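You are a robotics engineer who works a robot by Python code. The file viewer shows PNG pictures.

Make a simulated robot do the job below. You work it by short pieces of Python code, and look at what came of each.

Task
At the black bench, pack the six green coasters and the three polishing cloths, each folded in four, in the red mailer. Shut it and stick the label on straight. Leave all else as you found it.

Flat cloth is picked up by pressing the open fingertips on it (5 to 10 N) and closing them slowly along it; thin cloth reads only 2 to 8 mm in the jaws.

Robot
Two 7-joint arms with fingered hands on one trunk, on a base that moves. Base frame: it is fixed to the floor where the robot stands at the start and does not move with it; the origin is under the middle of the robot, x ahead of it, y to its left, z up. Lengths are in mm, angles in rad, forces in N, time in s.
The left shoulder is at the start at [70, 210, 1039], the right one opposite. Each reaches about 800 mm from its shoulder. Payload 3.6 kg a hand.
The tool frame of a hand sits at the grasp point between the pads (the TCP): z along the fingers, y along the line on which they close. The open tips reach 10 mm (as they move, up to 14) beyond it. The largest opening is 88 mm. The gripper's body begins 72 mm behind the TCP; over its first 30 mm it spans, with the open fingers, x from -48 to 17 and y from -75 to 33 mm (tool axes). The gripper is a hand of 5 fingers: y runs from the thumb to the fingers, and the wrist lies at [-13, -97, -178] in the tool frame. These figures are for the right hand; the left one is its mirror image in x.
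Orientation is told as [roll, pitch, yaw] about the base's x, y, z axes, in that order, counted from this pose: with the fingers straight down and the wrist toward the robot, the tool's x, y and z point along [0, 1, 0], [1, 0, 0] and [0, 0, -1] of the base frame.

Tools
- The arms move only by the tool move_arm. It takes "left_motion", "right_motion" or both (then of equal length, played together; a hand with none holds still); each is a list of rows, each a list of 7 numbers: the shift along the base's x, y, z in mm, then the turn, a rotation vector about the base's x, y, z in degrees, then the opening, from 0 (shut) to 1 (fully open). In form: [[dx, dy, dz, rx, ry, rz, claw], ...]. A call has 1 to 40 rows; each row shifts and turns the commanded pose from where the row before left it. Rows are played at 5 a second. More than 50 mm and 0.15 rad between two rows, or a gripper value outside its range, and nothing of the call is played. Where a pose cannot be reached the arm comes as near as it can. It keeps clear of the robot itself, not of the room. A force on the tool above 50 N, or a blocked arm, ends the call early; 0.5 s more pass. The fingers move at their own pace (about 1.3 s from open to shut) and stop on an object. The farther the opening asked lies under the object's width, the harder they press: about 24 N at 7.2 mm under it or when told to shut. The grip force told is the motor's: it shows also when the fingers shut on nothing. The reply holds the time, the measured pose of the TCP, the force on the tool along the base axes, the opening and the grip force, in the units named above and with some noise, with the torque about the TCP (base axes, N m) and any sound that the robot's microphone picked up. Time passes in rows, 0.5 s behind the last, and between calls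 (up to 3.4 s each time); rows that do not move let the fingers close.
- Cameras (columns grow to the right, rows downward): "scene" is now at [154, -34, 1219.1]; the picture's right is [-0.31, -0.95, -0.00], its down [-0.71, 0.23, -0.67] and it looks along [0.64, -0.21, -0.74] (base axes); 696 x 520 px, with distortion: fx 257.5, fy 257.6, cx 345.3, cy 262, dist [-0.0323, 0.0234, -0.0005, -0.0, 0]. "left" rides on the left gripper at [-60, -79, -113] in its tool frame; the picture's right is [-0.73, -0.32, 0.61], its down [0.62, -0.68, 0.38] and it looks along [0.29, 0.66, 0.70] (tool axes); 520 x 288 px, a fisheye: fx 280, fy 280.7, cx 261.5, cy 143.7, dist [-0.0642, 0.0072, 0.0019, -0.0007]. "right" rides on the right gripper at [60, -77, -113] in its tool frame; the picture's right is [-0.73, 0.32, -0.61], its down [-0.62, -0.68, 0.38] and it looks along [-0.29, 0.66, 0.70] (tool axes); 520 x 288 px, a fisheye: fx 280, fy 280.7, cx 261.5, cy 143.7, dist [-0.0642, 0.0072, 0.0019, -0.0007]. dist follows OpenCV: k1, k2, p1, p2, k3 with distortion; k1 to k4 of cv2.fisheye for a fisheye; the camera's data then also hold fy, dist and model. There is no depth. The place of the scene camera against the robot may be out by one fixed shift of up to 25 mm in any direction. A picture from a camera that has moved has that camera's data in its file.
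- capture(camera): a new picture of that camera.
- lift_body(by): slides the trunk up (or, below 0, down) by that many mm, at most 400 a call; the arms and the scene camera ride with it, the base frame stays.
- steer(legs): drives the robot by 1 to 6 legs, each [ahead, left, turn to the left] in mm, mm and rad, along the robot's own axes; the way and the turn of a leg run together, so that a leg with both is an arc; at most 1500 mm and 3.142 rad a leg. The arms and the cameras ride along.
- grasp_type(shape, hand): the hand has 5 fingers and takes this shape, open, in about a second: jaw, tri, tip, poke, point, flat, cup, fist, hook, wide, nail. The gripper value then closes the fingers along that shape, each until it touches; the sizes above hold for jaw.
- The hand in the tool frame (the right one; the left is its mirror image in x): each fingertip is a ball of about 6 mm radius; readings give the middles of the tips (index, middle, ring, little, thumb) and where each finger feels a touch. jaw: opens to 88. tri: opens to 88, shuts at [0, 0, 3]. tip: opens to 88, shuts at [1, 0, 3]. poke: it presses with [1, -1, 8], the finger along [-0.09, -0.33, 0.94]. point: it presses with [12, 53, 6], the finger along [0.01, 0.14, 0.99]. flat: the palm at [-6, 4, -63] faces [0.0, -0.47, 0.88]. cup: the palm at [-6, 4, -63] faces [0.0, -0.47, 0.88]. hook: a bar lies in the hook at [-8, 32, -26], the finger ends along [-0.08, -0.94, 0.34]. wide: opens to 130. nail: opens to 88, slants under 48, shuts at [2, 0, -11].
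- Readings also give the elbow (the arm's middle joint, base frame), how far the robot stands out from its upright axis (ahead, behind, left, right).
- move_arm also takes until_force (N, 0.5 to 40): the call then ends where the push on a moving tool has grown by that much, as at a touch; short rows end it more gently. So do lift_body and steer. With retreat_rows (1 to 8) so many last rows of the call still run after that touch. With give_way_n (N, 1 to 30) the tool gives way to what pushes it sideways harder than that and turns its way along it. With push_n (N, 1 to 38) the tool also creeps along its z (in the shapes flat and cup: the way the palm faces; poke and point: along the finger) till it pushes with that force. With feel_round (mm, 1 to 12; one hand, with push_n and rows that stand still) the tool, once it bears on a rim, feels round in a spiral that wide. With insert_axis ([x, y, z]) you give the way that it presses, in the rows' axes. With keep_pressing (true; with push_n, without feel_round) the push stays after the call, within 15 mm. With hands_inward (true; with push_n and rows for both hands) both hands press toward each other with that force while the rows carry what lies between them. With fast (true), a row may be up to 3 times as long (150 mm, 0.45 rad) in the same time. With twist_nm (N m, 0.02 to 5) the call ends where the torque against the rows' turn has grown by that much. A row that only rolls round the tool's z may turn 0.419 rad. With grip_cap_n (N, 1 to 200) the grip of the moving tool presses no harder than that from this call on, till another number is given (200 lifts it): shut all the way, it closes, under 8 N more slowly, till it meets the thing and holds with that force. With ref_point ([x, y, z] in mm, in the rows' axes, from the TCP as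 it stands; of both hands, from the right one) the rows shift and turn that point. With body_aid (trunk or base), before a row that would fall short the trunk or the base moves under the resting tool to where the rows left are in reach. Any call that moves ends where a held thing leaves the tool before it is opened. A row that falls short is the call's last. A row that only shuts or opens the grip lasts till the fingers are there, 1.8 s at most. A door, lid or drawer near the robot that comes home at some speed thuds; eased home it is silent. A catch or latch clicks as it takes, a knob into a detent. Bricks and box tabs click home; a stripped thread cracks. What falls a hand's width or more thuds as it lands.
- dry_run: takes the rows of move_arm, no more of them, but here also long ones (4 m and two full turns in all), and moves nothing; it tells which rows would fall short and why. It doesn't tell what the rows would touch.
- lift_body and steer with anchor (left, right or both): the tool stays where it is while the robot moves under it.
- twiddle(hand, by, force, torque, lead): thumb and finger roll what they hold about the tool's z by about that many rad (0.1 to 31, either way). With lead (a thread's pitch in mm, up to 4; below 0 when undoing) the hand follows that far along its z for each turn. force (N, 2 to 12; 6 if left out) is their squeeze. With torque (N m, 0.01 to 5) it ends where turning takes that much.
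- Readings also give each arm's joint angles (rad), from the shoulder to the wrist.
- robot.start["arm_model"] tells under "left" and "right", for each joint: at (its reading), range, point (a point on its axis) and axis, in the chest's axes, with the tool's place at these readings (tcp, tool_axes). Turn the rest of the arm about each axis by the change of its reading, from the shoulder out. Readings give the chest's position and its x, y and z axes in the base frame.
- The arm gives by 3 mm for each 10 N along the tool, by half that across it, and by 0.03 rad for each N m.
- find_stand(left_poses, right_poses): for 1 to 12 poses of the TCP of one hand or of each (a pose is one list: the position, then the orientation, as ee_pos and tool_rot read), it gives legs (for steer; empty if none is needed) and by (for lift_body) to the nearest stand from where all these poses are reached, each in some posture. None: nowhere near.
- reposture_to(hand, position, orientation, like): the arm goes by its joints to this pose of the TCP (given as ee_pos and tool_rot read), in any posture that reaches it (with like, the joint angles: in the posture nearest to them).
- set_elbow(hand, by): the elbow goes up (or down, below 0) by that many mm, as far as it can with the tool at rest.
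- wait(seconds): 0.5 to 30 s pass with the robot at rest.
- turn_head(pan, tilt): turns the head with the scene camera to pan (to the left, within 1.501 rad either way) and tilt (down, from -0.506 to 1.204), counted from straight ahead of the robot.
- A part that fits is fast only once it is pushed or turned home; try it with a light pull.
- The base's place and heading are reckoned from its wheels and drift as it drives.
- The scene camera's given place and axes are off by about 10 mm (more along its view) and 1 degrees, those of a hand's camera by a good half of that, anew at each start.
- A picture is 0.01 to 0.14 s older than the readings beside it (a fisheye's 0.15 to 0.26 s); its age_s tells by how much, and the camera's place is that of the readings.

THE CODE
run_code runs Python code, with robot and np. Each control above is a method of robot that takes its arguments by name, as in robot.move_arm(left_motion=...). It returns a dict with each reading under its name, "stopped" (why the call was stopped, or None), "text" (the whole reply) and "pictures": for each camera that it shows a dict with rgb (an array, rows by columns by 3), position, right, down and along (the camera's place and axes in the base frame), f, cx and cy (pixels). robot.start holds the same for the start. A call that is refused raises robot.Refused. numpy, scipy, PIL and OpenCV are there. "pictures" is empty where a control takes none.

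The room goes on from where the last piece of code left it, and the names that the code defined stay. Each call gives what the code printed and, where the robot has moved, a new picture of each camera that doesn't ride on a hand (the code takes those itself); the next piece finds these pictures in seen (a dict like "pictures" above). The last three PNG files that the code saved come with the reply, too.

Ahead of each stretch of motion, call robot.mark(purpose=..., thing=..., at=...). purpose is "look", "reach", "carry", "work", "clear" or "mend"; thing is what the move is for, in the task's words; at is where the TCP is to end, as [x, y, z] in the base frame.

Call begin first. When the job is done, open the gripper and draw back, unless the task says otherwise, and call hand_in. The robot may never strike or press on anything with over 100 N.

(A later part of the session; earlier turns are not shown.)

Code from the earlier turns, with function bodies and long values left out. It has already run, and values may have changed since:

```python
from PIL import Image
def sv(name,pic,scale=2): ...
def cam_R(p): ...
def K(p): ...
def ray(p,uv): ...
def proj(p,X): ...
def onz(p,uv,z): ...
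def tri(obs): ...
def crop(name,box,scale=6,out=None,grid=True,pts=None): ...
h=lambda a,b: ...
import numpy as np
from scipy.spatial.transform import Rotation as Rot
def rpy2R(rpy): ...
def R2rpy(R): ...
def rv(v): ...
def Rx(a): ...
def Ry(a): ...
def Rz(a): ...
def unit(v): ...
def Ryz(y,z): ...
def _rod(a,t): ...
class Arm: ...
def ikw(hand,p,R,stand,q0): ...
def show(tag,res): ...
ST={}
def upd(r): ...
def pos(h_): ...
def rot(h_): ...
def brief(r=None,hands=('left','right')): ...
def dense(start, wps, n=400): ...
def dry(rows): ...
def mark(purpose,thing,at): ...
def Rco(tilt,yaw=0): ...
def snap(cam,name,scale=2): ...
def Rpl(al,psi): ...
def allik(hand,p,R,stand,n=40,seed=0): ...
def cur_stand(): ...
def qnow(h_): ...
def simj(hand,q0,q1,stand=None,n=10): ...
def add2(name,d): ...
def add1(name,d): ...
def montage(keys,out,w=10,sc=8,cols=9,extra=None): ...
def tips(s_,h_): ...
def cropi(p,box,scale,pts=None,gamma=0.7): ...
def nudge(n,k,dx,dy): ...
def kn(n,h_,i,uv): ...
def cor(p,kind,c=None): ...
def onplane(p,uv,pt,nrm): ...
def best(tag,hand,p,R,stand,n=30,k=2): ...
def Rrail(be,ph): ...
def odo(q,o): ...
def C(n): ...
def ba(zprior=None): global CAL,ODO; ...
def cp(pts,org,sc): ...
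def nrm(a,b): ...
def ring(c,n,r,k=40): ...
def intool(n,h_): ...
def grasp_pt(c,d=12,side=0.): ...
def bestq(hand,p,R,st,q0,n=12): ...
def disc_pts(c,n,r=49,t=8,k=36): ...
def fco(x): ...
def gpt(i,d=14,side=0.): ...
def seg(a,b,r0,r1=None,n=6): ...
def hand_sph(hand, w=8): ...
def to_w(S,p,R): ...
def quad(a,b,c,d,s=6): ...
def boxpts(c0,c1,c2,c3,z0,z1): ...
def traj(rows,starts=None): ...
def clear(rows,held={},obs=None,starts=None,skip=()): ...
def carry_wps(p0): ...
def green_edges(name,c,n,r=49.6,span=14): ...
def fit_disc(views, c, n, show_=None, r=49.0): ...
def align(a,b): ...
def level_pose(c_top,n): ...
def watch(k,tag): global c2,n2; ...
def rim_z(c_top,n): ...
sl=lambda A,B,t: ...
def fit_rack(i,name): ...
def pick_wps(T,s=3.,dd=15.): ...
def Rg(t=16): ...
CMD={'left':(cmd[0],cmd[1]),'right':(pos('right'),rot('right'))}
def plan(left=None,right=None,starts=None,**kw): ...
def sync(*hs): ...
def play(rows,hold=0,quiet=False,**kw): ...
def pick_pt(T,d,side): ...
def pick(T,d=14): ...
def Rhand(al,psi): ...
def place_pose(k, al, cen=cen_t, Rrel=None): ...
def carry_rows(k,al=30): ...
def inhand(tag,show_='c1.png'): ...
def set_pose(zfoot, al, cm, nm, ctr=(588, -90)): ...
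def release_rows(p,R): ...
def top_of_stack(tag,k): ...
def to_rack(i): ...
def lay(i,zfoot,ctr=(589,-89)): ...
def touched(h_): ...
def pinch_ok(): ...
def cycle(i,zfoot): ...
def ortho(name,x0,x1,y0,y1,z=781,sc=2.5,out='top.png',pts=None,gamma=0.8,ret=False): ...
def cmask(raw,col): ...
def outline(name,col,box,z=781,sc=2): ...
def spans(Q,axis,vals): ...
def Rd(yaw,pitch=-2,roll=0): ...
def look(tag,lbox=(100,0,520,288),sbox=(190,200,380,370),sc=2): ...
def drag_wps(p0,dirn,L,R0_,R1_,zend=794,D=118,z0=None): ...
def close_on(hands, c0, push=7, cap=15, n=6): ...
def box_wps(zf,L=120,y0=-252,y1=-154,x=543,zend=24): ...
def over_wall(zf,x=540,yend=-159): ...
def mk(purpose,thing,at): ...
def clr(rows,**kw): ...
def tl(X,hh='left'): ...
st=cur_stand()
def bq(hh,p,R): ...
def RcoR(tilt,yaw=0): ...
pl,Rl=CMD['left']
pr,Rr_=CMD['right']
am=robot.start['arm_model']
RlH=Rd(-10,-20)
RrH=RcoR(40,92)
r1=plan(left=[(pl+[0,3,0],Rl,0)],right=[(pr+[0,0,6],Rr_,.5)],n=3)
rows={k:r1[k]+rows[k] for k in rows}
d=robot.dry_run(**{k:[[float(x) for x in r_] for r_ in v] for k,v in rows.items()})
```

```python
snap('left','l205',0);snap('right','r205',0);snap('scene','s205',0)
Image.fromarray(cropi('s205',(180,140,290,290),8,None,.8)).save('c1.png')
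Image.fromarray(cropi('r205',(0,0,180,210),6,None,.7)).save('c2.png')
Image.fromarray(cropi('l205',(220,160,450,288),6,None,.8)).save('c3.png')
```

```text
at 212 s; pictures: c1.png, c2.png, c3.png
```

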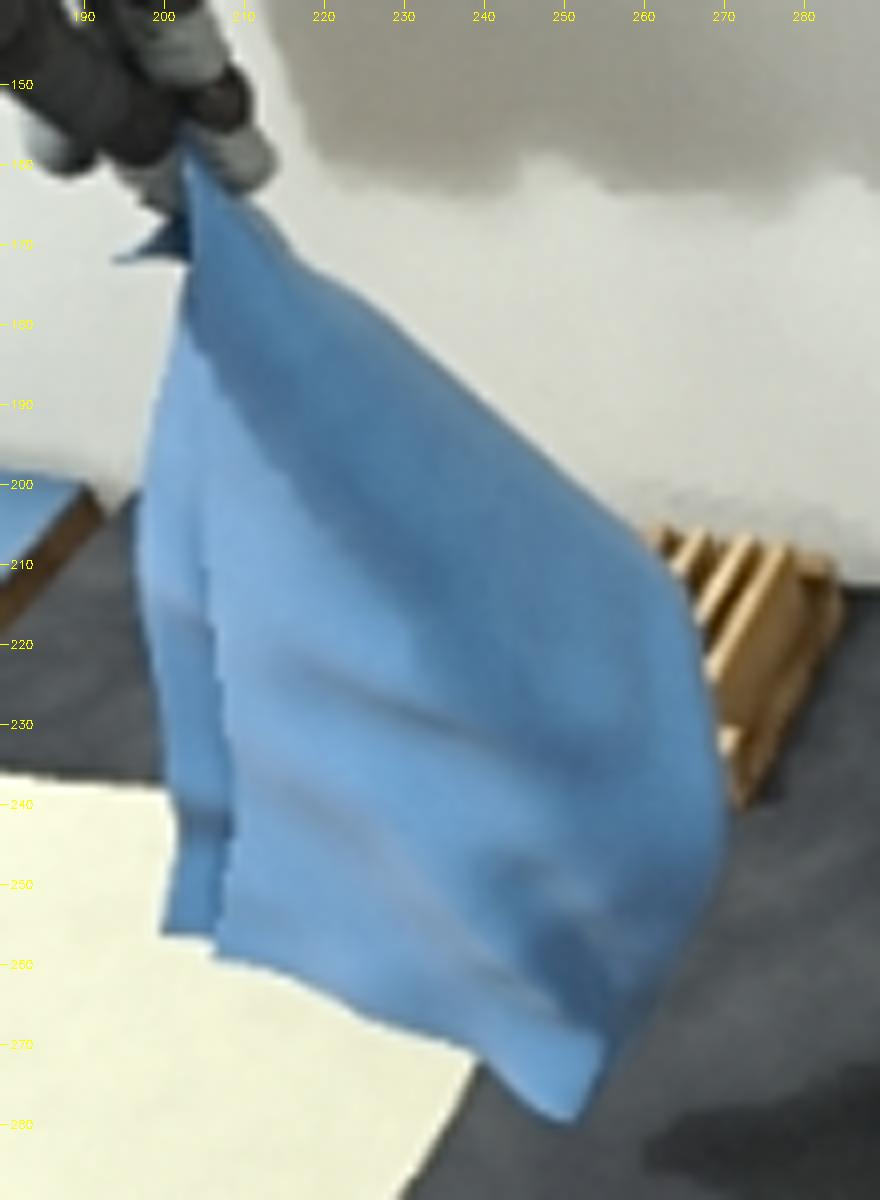

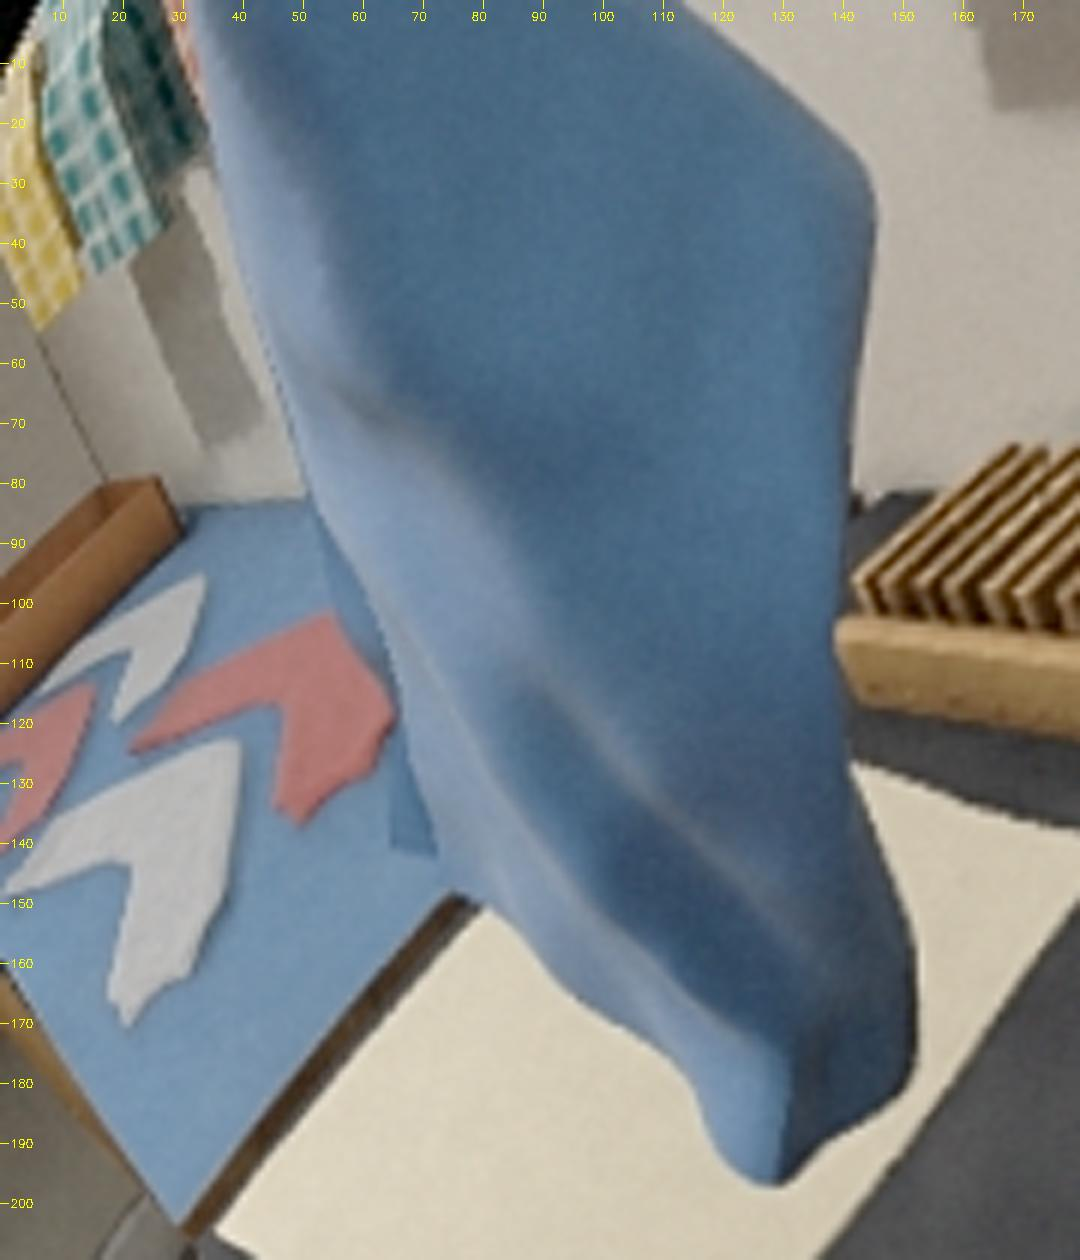

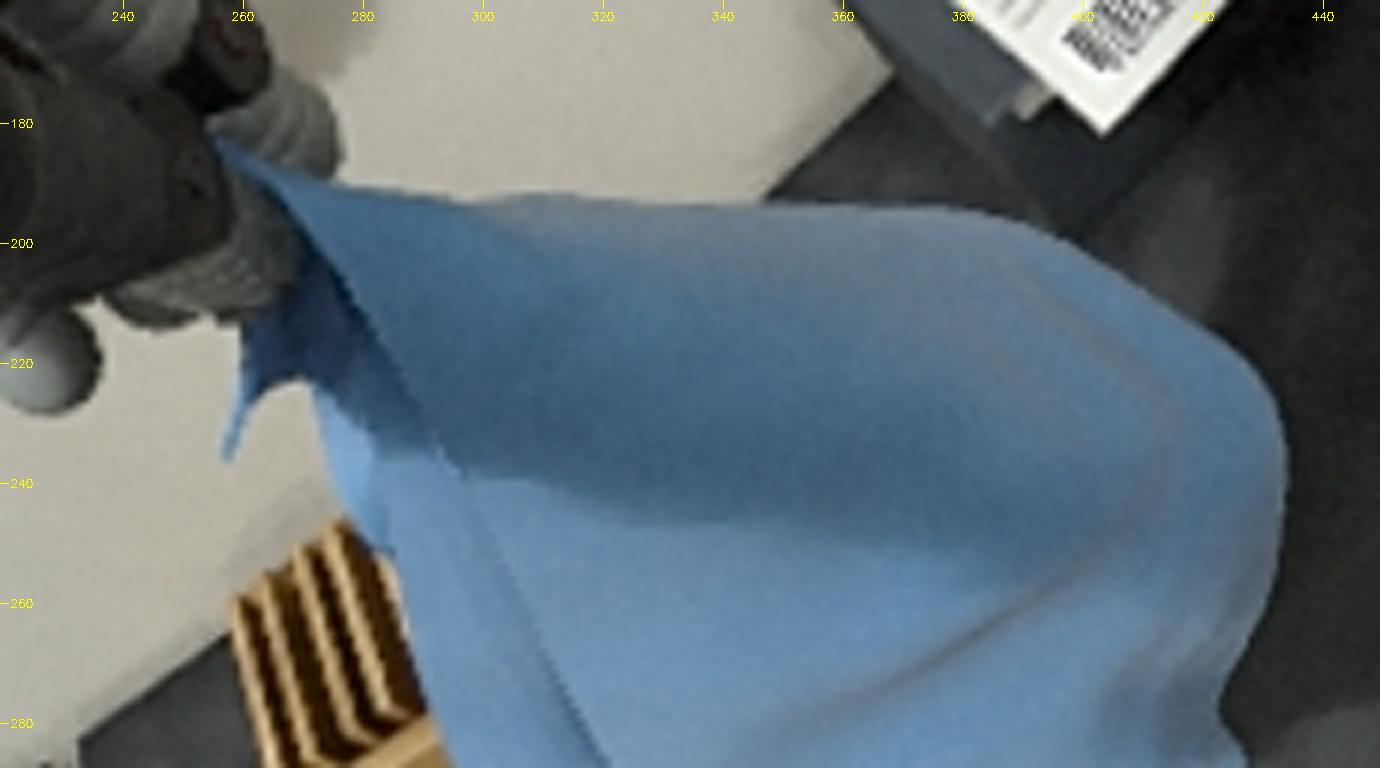

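```python
S,L,Rr=C('s205'),C('l205'),C('r205')
for nm,obs in {'C':[(S,(199.7,256)),(Rr,(64.5,141))],'B':[(S,(206,259.3)),(Rr,(73,146))],'foldbot':[(S,(251,280)),(Rr,(128,197))],
 'bump':[(S,(254,269.5)),(Rr,(130,174))],
 'shoulder':[(S,(263,212)),(Rr,(143,27)),(L,(428,225))],'sh2':[(S,(263,212)),(Rr,(143,27))],'Dtip':[(S,(193.5,172)),(L,(257,236.5))],
 'edge1':[(S,(203,178)),(L,(297,240))]}.items():
    X,e=tri(obs);print(nm,X,e,'dist to pinch',np.linalg.norm(X-pos('left')).round(0))
for uv in [(152,175),(139,105),(146,35)]:
    print(uv,[proj(S,Rr['position']+ray(Rr,uv)*t).round(0) for t in (200,240,280,320)])
print(S['position'],Rr['position'],L['position'])
```

```text
C [533.4 312.1 931.3] [0.1 0.1] dist to pinch 210.0
B [535.4 303.9 922.1] [1. 1.] dist to pinch 216.0
foldbot [522.1 215.7 889.5] [1.2 1.2] dist to pinch 239.0
bump [534.3 208.6 909.3] [1.1 1.1] dist to pinch 219.0
shoulder [ 554.3  165.7 1021. ] [15.9 15.7 23.2] dist to pinch 125.0
sh2 [ 590.4  185.  1010.8] [1.5 1.5] dist to pinch 130.0
Dtip [ 547.4  250.8 1108.8] [0.4 0.4] dist to pinch 25.0
edge1 [ 529.9  229.5 1108.6] [3.3 3.3] dist to pinch 31.0
(152, 175) [array([272., 267.]), array([263., 268.]), array([256., 268.]), array([249., 269.])]
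(139, 105) [array([265., 242.]), array([256., 239.]), array([247., 236.]), array([240., 234.])]
(146, 35) [array([267., 215.]), array([257., 208.]), array([249., 203.]), array([241., 197.])]
[ 247.67   -3.05 1310.7 ] [ 457.58   32.23 1052.69] [ 434.1   193.23 1202.09]
at 212 s; pictures: none, as the robot has not moved
```

```python
sync('left','right');st=cur_stand();print(st)
for p in [(600,200,790),(620,180,790),(640,160,790),(600,230,790),(560,255,790)]:
  for y in (10,25,45,88):
    print(p,y,bq('right',p,Rd(y,-1)))
for p,R in [((660,185,1030),Rd(-10,-20)),((560,175,910),Rd(-10,-10)),((450,160,830),Rd(-10,0)),((450,160,830),Rd(-30,0))]:
    print(p,bq('left',p,R))
print(ST['trunk travel left (down, up)'])
```

```text
(95.5, -28.3, np.float64(9.91216985576324), 1117.0)
(600, 200, 790) 10 (0.24, [1.49, -0.16, -2.0, 1.24, 0.91, -1.14, 1.72])
(600, 200, 790) 25 (0.34, [1.45, -0.06, -1.92, 1.31, 0.82, -1.02, 1.47])
(600, 200, 790) 45 (0.46, [1.3, 0.06, -1.71, 1.33, 0.81, -0.9, 0.94])
(600, 200, 790) 88 (0.44, [1.37, 0.04, -1.79, 1.07, 1.8, -0.66, -0.47])
(620, 180, 790) 10 (0.3, [1.51, -0.1, -2.02, 1.26, 0.91, -1.1, 1.69])
(620, 180, 790) 25 (0.39, [1.47, -0.01, -1.94, 1.32, 0.84, -0.97, 1.44])
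(620, 180, 790) 45 (0.51, [1.33, 0.11, -1.74, 1.33, 0.86, -0.85, 0.91])
(620, 180, 790) 88 (0.48, [1.36, 0.08, -1.76, 1.04, 1.85, -0.69, -0.57])
(640, 160, 790) 10 (0.35, [1.52, -0.05, -2.03, 1.27, 0.92, -1.06, 1.66])
(640, 160, 790) 25 (0.45, [1.48, 0.04, -1.96, 1.32, 0.86, -0.92, 1.4])
(640, 160, 790) 45 (0.55, [1.35, 0.15, -1.76, 1.31, 0.92, -0.8, 0.85])
(640, 160, 790) 88 (0.51, [1.35, 0.11, -1.73, 1.0, 1.89, -0.73, -0.67])
(600, 230, 790) 10 (0.17, [1.36, -0.23, -1.83, 1.08, 0.79, -1.21, 1.57])
(600, 230, 790) 25 (0.27, [1.27, -0.13, -1.68, 1.17, 0.68, -1.12, 1.28])
(600, 230, 790) 45 (0.35, [1.29, -0.05, -1.69, 1.2, 0.83, -0.89, 0.9])
(600, 230, 790) 88 (0.33, [1.33, -0.07, -1.73, 0.92, 1.79, -0.71, -0.52])
(560, 255, 790) 10 (0.09, [1.34, -0.31, -1.83, 1.09, 0.77, -1.28, 1.64])
(560, 255, 790) 25 (0.19, [1.28, -0.21, -1.74, 1.19, 0.68, -1.17, 1.38])
(560, 255, 790) 45 (0.29, [1.24, -0.11, -1.66, 1.24, 0.73, -0.98, 0.98])
(560, 255, 790) 88 (0.29, [1.36, -0.11, -1.79, 1.02, 1.69, -0.65, -0.32])
(660, 185, 1030) (0.37, [1.5, 0.82, -1.33, 1.92, -2.27, 1.05, -2.26])
(560, 175, 910) (0.29, [1.31, 0.95, -1.45, 2.23, -2.45, 1.13, -2.06])
(450, 160, 830) (0.06, [0.82, 0.98, -1.25, 2.46, -2.63, 1.35, -2.07])
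(450, 160, 830) (0.11, [0.81, 1.06, -1.19, 2.4, -2.4, 1.09, -2.5])
[-653.0, 287.0]
at 212 s; pictures: none, as the robot has not moved
```

```python
pl,Rl=CMD['left']
wps=[(np.array([640,195,1085.]),Rd(-10,-20),0),(np.array([680,185,1040.]),Rd(-10,-20),0)]
rowsA=plan(left=wps,step=30)
s1={'left':(wps[-1][0],wps[-1][1],0)}
wps2=[(np.array([645,185,1012.]),Rd(-10,-19),0),(np.array([605,185,978.]),Rd(-11,-16),0),(np.array([555,185,925.]),Rd(-13,-12),0),(np.array([505,185,872.]),Rd(-17,-6),0),(np.array([458,185,835.]),Rd(-22,0),0)]
rowsB=plan(left=wps2,step=24,starts=s1)
rows={'left_motion':rowsA['left_motion']+[[0,0,0,0,0,0,0]]+rowsB['left_motion']}
def dr(rows):
    d=robot.dry_run(**{k:[[float(x) for x in r_] for r_ in v[:40]] for k,v in rows.items()});t=d['text'].split('\n')[0];print(len(next(iter(rows.values()))),t[:400]);return 'every row is in reach' in t
ok=dr(rows);clr(rows)
if ok:
    mk('mend','blue polishing cloth',wps2[-1][0])
    r=play(rows,hold=1)
    look('206',sbox=(190,190,350,350))
```

```text
23 every row is in reach
{}
t 216.9 stopped: None
  left [457.9, 185.1, 834.8] [-0.002, 0.0, -0.384] F [0.4, -1.5, -2.5] w 0.0 gf 15.0 q [1.05, 1.14, -1.43, 2.41, -2.44, 1.03, -2.29] elb [212.0, 476.0, 1044.0]
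  ! left joints allow a turn about the tool's z of: [0.349, -0.524]
at 217 s; pictures: scene, c2.png, c1.png
```

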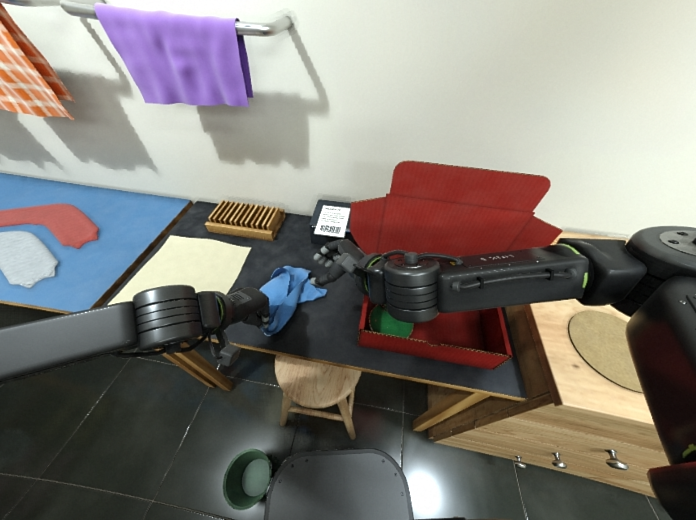

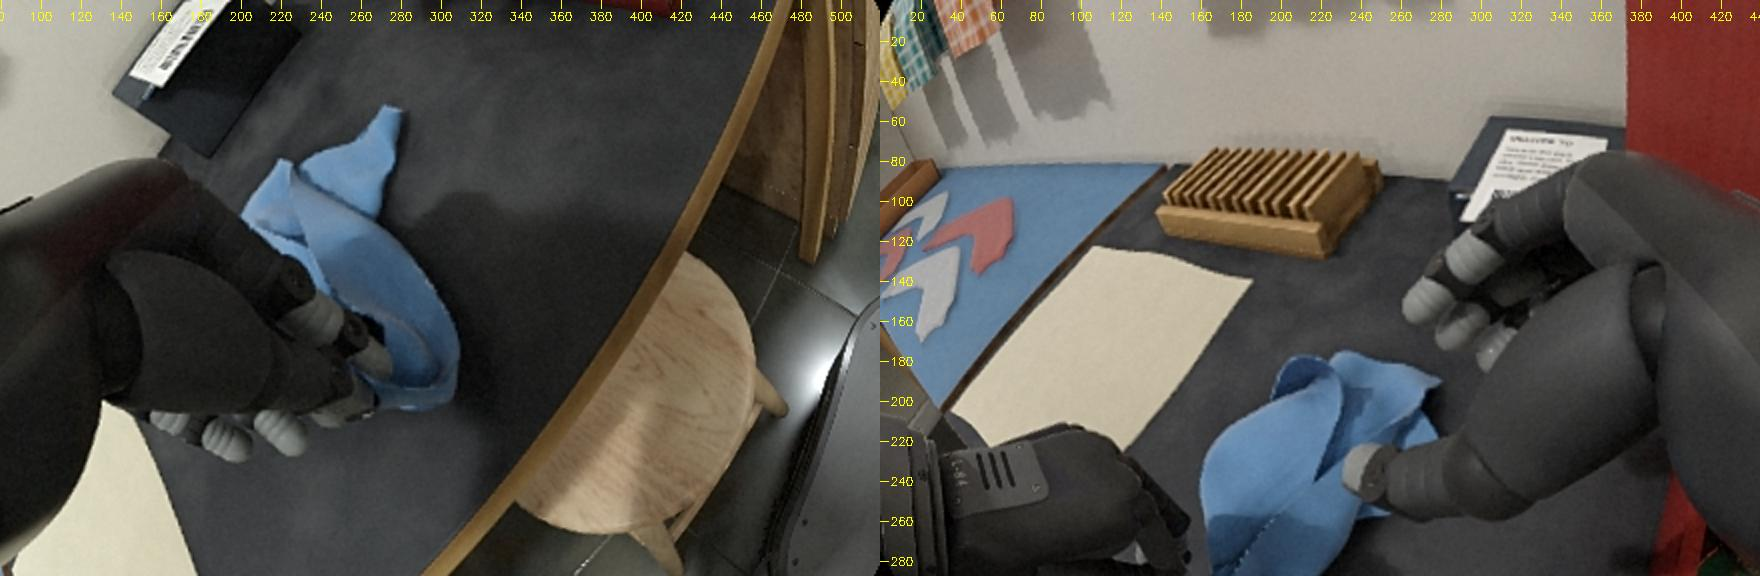

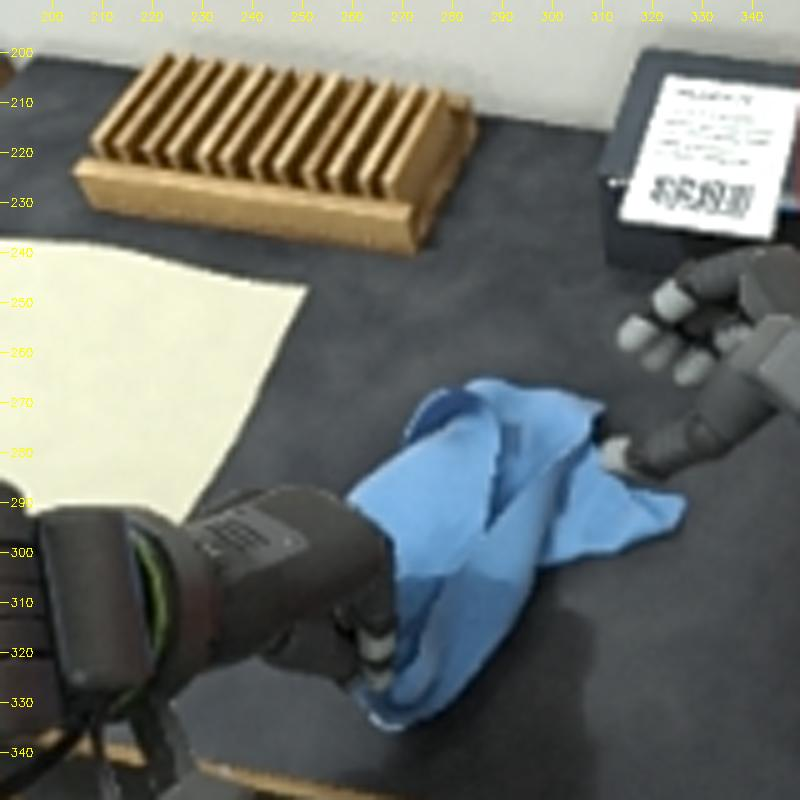

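```python
Image.fromarray(cropi('s206',(245,255,335,345),11,None,.9)).save('c1.png')
Image.fromarray(cropi('r206',(150,165,300,288),8,None,.9)).save('c2.png')
Image.fromarray(cropi('l206',(185,40,325,220),6,None,.9)).save('c3.png')
S,L,Rr=C('s206'),C('l206'),C('r206')
for uv in [(326,288.5),(326.5,293),(296,303),(310,272),(285,265),(270,277),(259,289)]:print(uv,onz(S,uv,782))
for uv in [(272,52),(281,55),(268,109),(229,82),(220,79),(200,107)]:print(uv,onz(L,uv,782))
```

```text
(326, 288.5) [592.47  79.91 782.  ]
(326.5, 293) [579.81  76.38 782.  ]
(296, 303) [542.02 142.25 782.  ]
(310, 272) [636.54 129.73 782.  ]
(285, 265) [649.49 199.66 782.  ]
(270, 277) [606.   226.23 782.  ]
(259, 289) [567.04 241.3  782.  ]
(272, 52) [589.43  79.36 782.  ]
(281, 55) [573.94  80.17 782.  ]
(268, 109) [545.03 134.53 782.  ]
(229, 82) [624.37 127.54 782.  ]
(220, 79) [644.91 128.74 782.  ]
(200, 107) [647.38 168.8  782.  ]
at 217 s; pictures: c1.png, c2.png, c3.png
```

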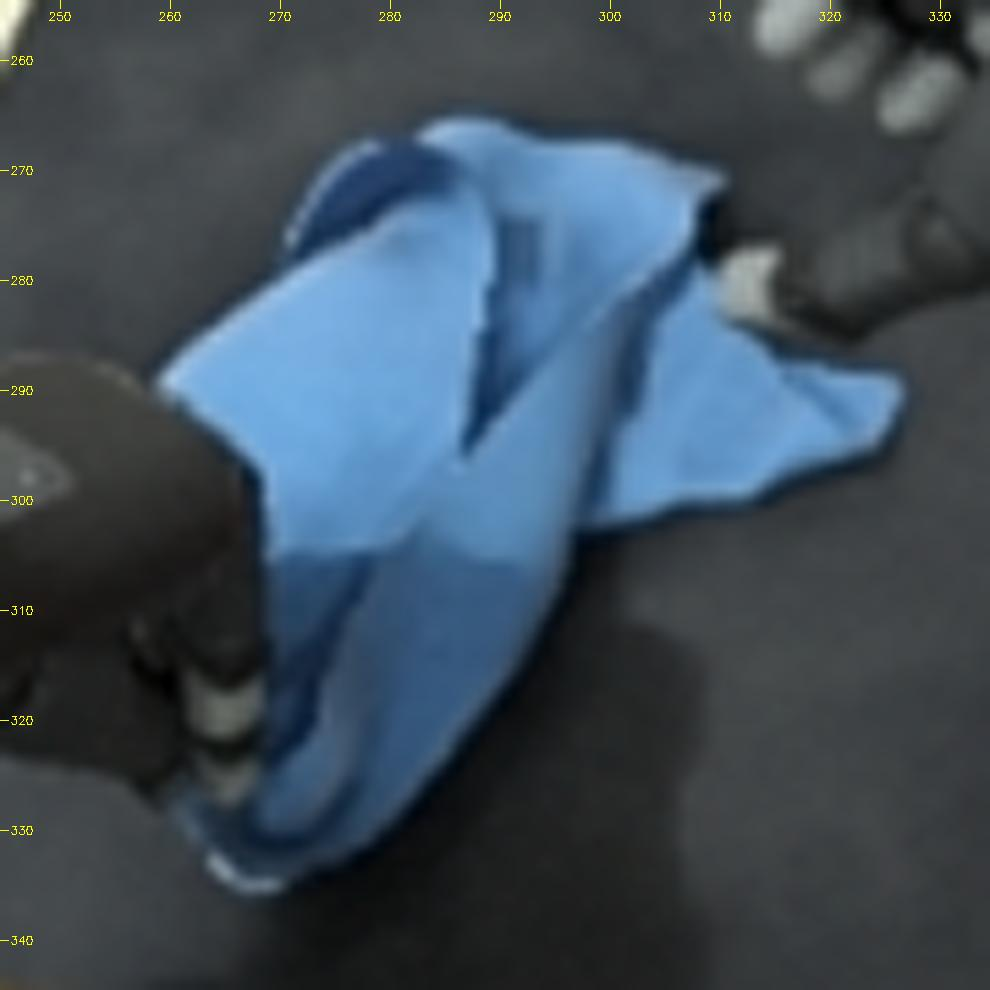

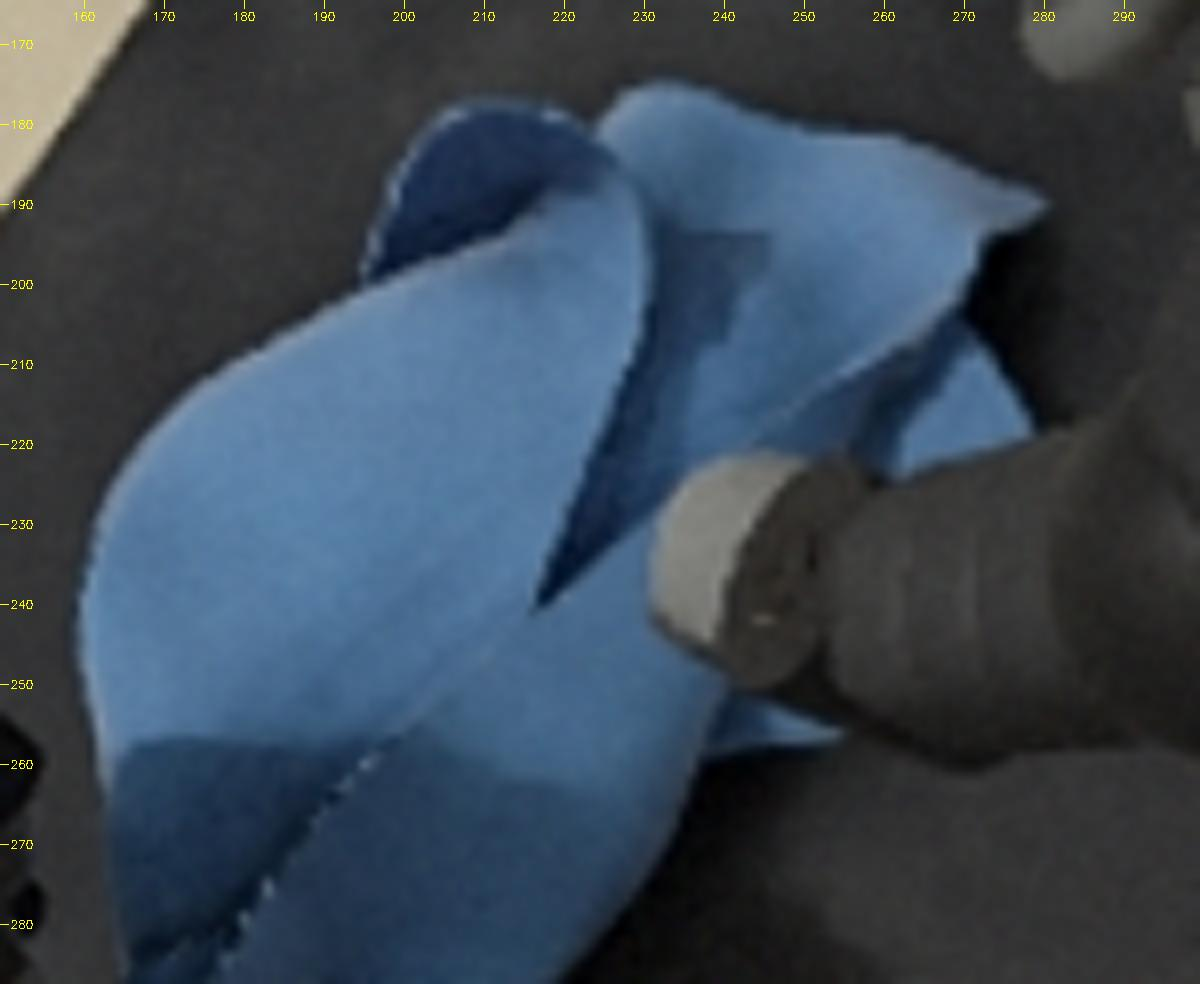

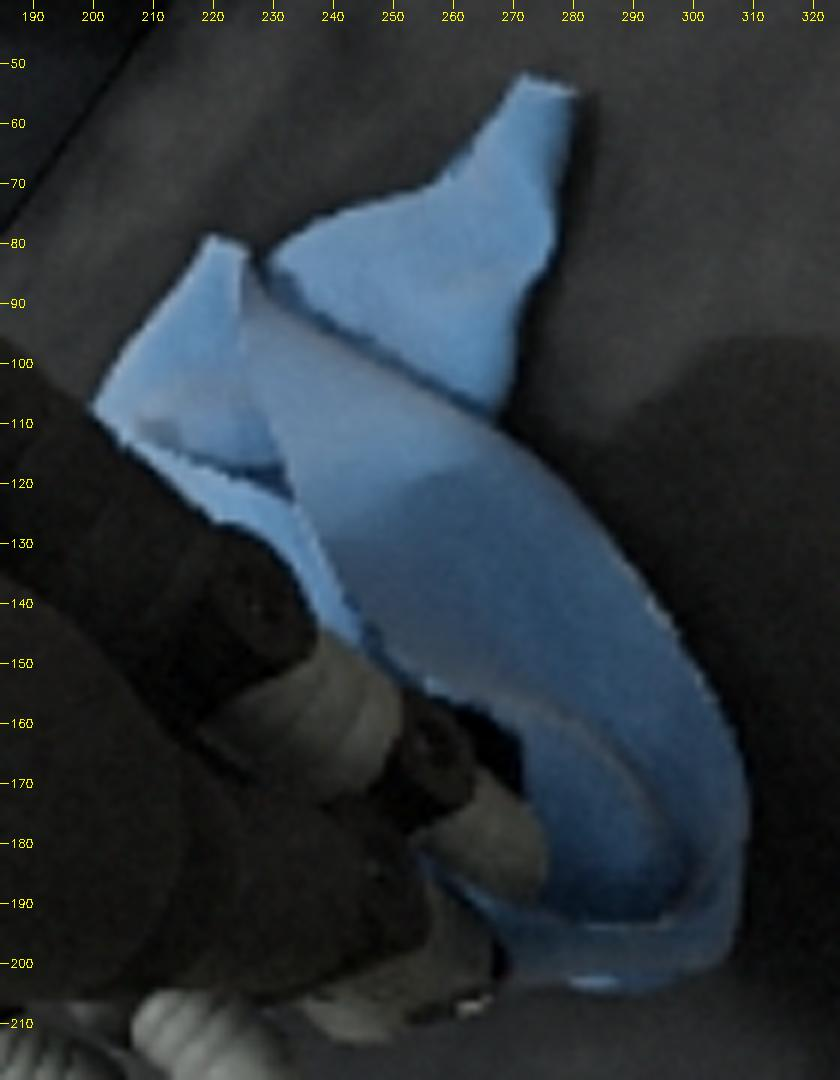

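```python
sync('left','right');st=cur_stand()
pl,Rl=CMD['left']
def Rroll(yaw,a): return Rd(yaw,0)@Rot.from_euler('y',a,degrees=True).as_matrix()
for y,a in [(-45,40),(-45,30),(-55,40),(-35,30),(-60,45)]:
    R=Rroll(y,a);print(y,a,R[:,2].round(2),bq('left',(570,225,1125),R))
RlH=Rroll(-50,38)
rows=plan(left=[(np.array([500,200,960.]),sl(Rl,RlH,.35),0),(np.array([575,225,1128.]),RlH,0)],step=28)
ok=dr(rows);clr(rows)
```

```text
-45 40 [ 0.45  0.45 -0.77] (0.03, [2.44, 0.89, -2.05, 2.13, -1.8, 0.98, -2.97])
-45 30 [ 0.35  0.35 -0.87] None
-55 40 [ 0.53  0.37 -0.77] None
-35 30 [ 0.29  0.41 -0.87] (0.12, [2.15, 0.89, -1.69, 2.04, -1.76, 1.25, -2.88])
-60 45 [ 0.61  0.35 -0.71] None
13 left hand would fall short: row 12, 13 (row 12: joint 3, 7 at its end (1 is at the shoulder); short by 5.0 mm and 0.017 rad; another posture of the arm reaches the last pose; with body_aid the robot looks for a place from which the rows are in reach)
{}
at 217 s; pictures: scene
```

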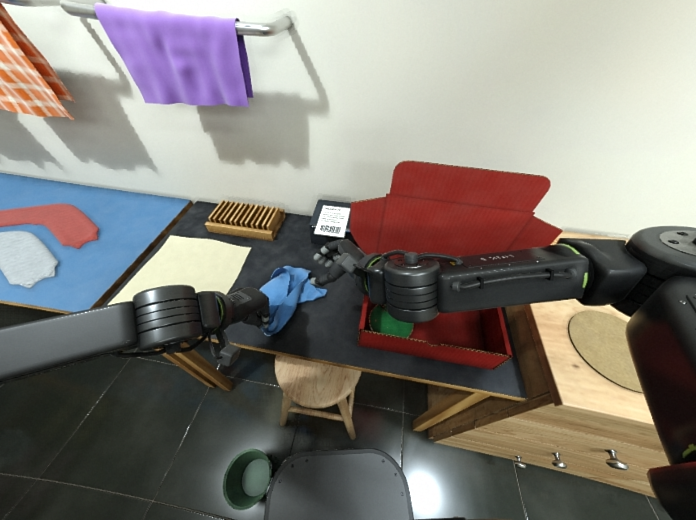

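```python
RlH=Rroll(-35,25)
rows=plan(left=[(np.array([505,195,960.]),sl(Rl,RlH,.35),0),(np.array([570,215,1130.]),RlH,0)],step=28)
ok=dr(rows);clr(rows)
if ok:
    mk('mend','blue polishing cloth',[570,215,1130])
    r=play(rows,hold=4)
    look('207',sbox=(180,120,360,340))
```

```text
13 every row is in reach
{}
t 220.3 stopped: None
  left [570.5, 214.9, 1130.2] [0.438, -0.002, -0.607] F [-0.6, -1.5, -4.3] w 0.0 gf 14.8 q [2.21, 0.88, -1.74, 2.0, -1.66, 1.21, -2.88] elb [263.0, 435.0, 1244.0]
  ! left_mean force: [-0.47, -1.28, -4.49]
  ! right_mean force: [-0.13, 1.97, -0.81]
  ! left joints allow a turn about the tool's z of: [0.0, -1.92]
at 222 s; pictures: scene, c2.png, c1.png
```

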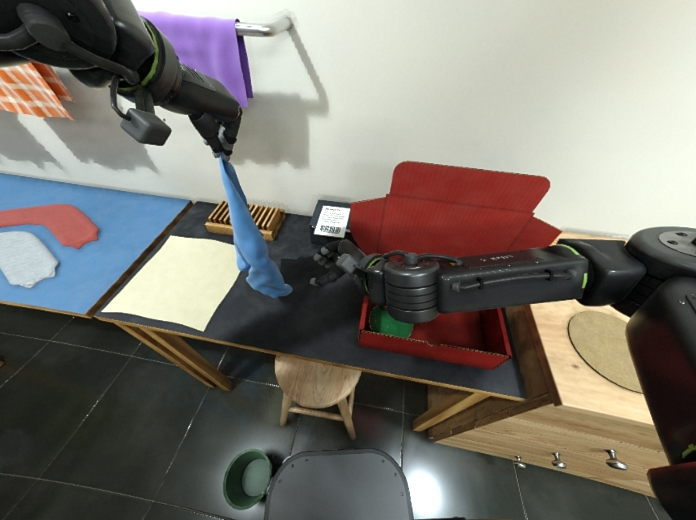

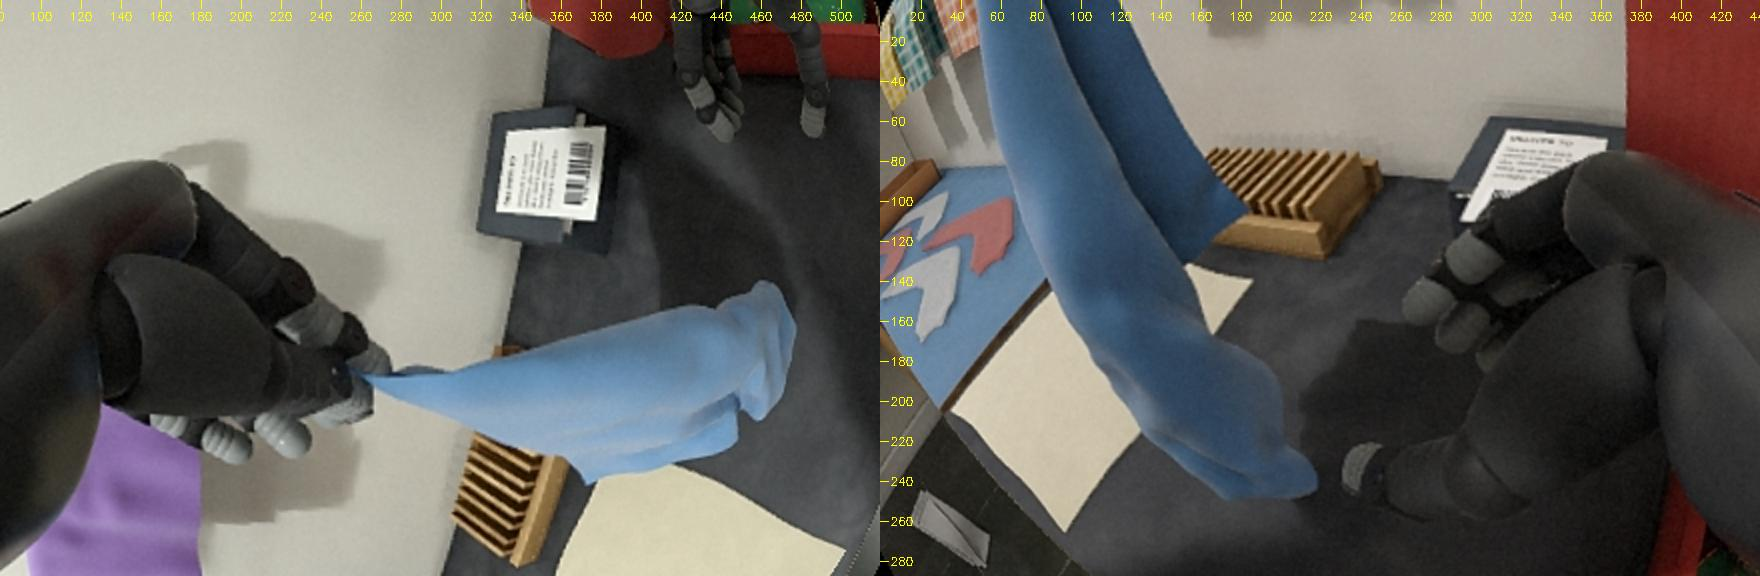

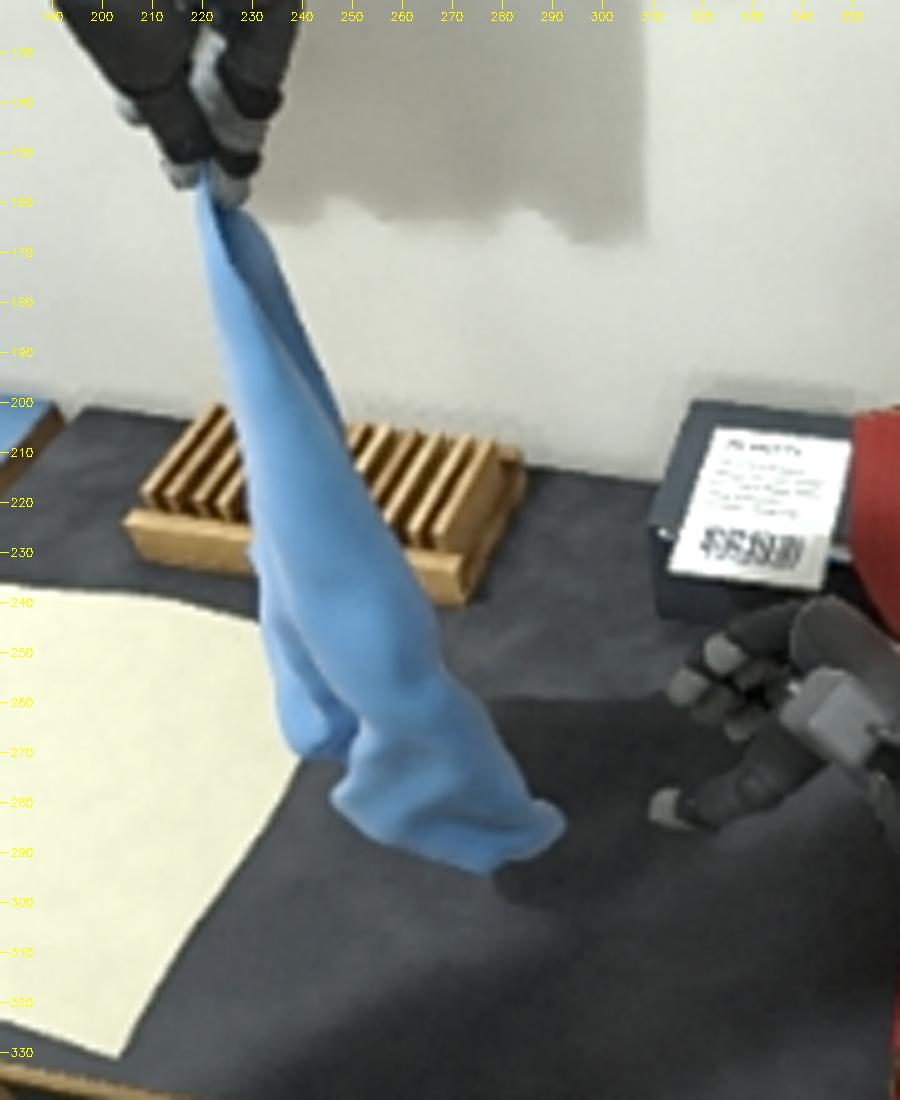

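```python
snap('left','l208',0);snap('right','r208',0);snap('scene','s208',0)
Image.fromarray(cropi('s208',(215,200,305,305),10,None,.9)).save('c1.png')
Image.fromarray(cropi('r208',(50,20,230,260),5,None,.7)).save('c2.png')
Image.fromarray(cropi('l208',(300,125,490,255),7,None,1.0)).save('c3.png')
```

```text
at 227 s; pictures: c1.png, c2.png, c3.png
```

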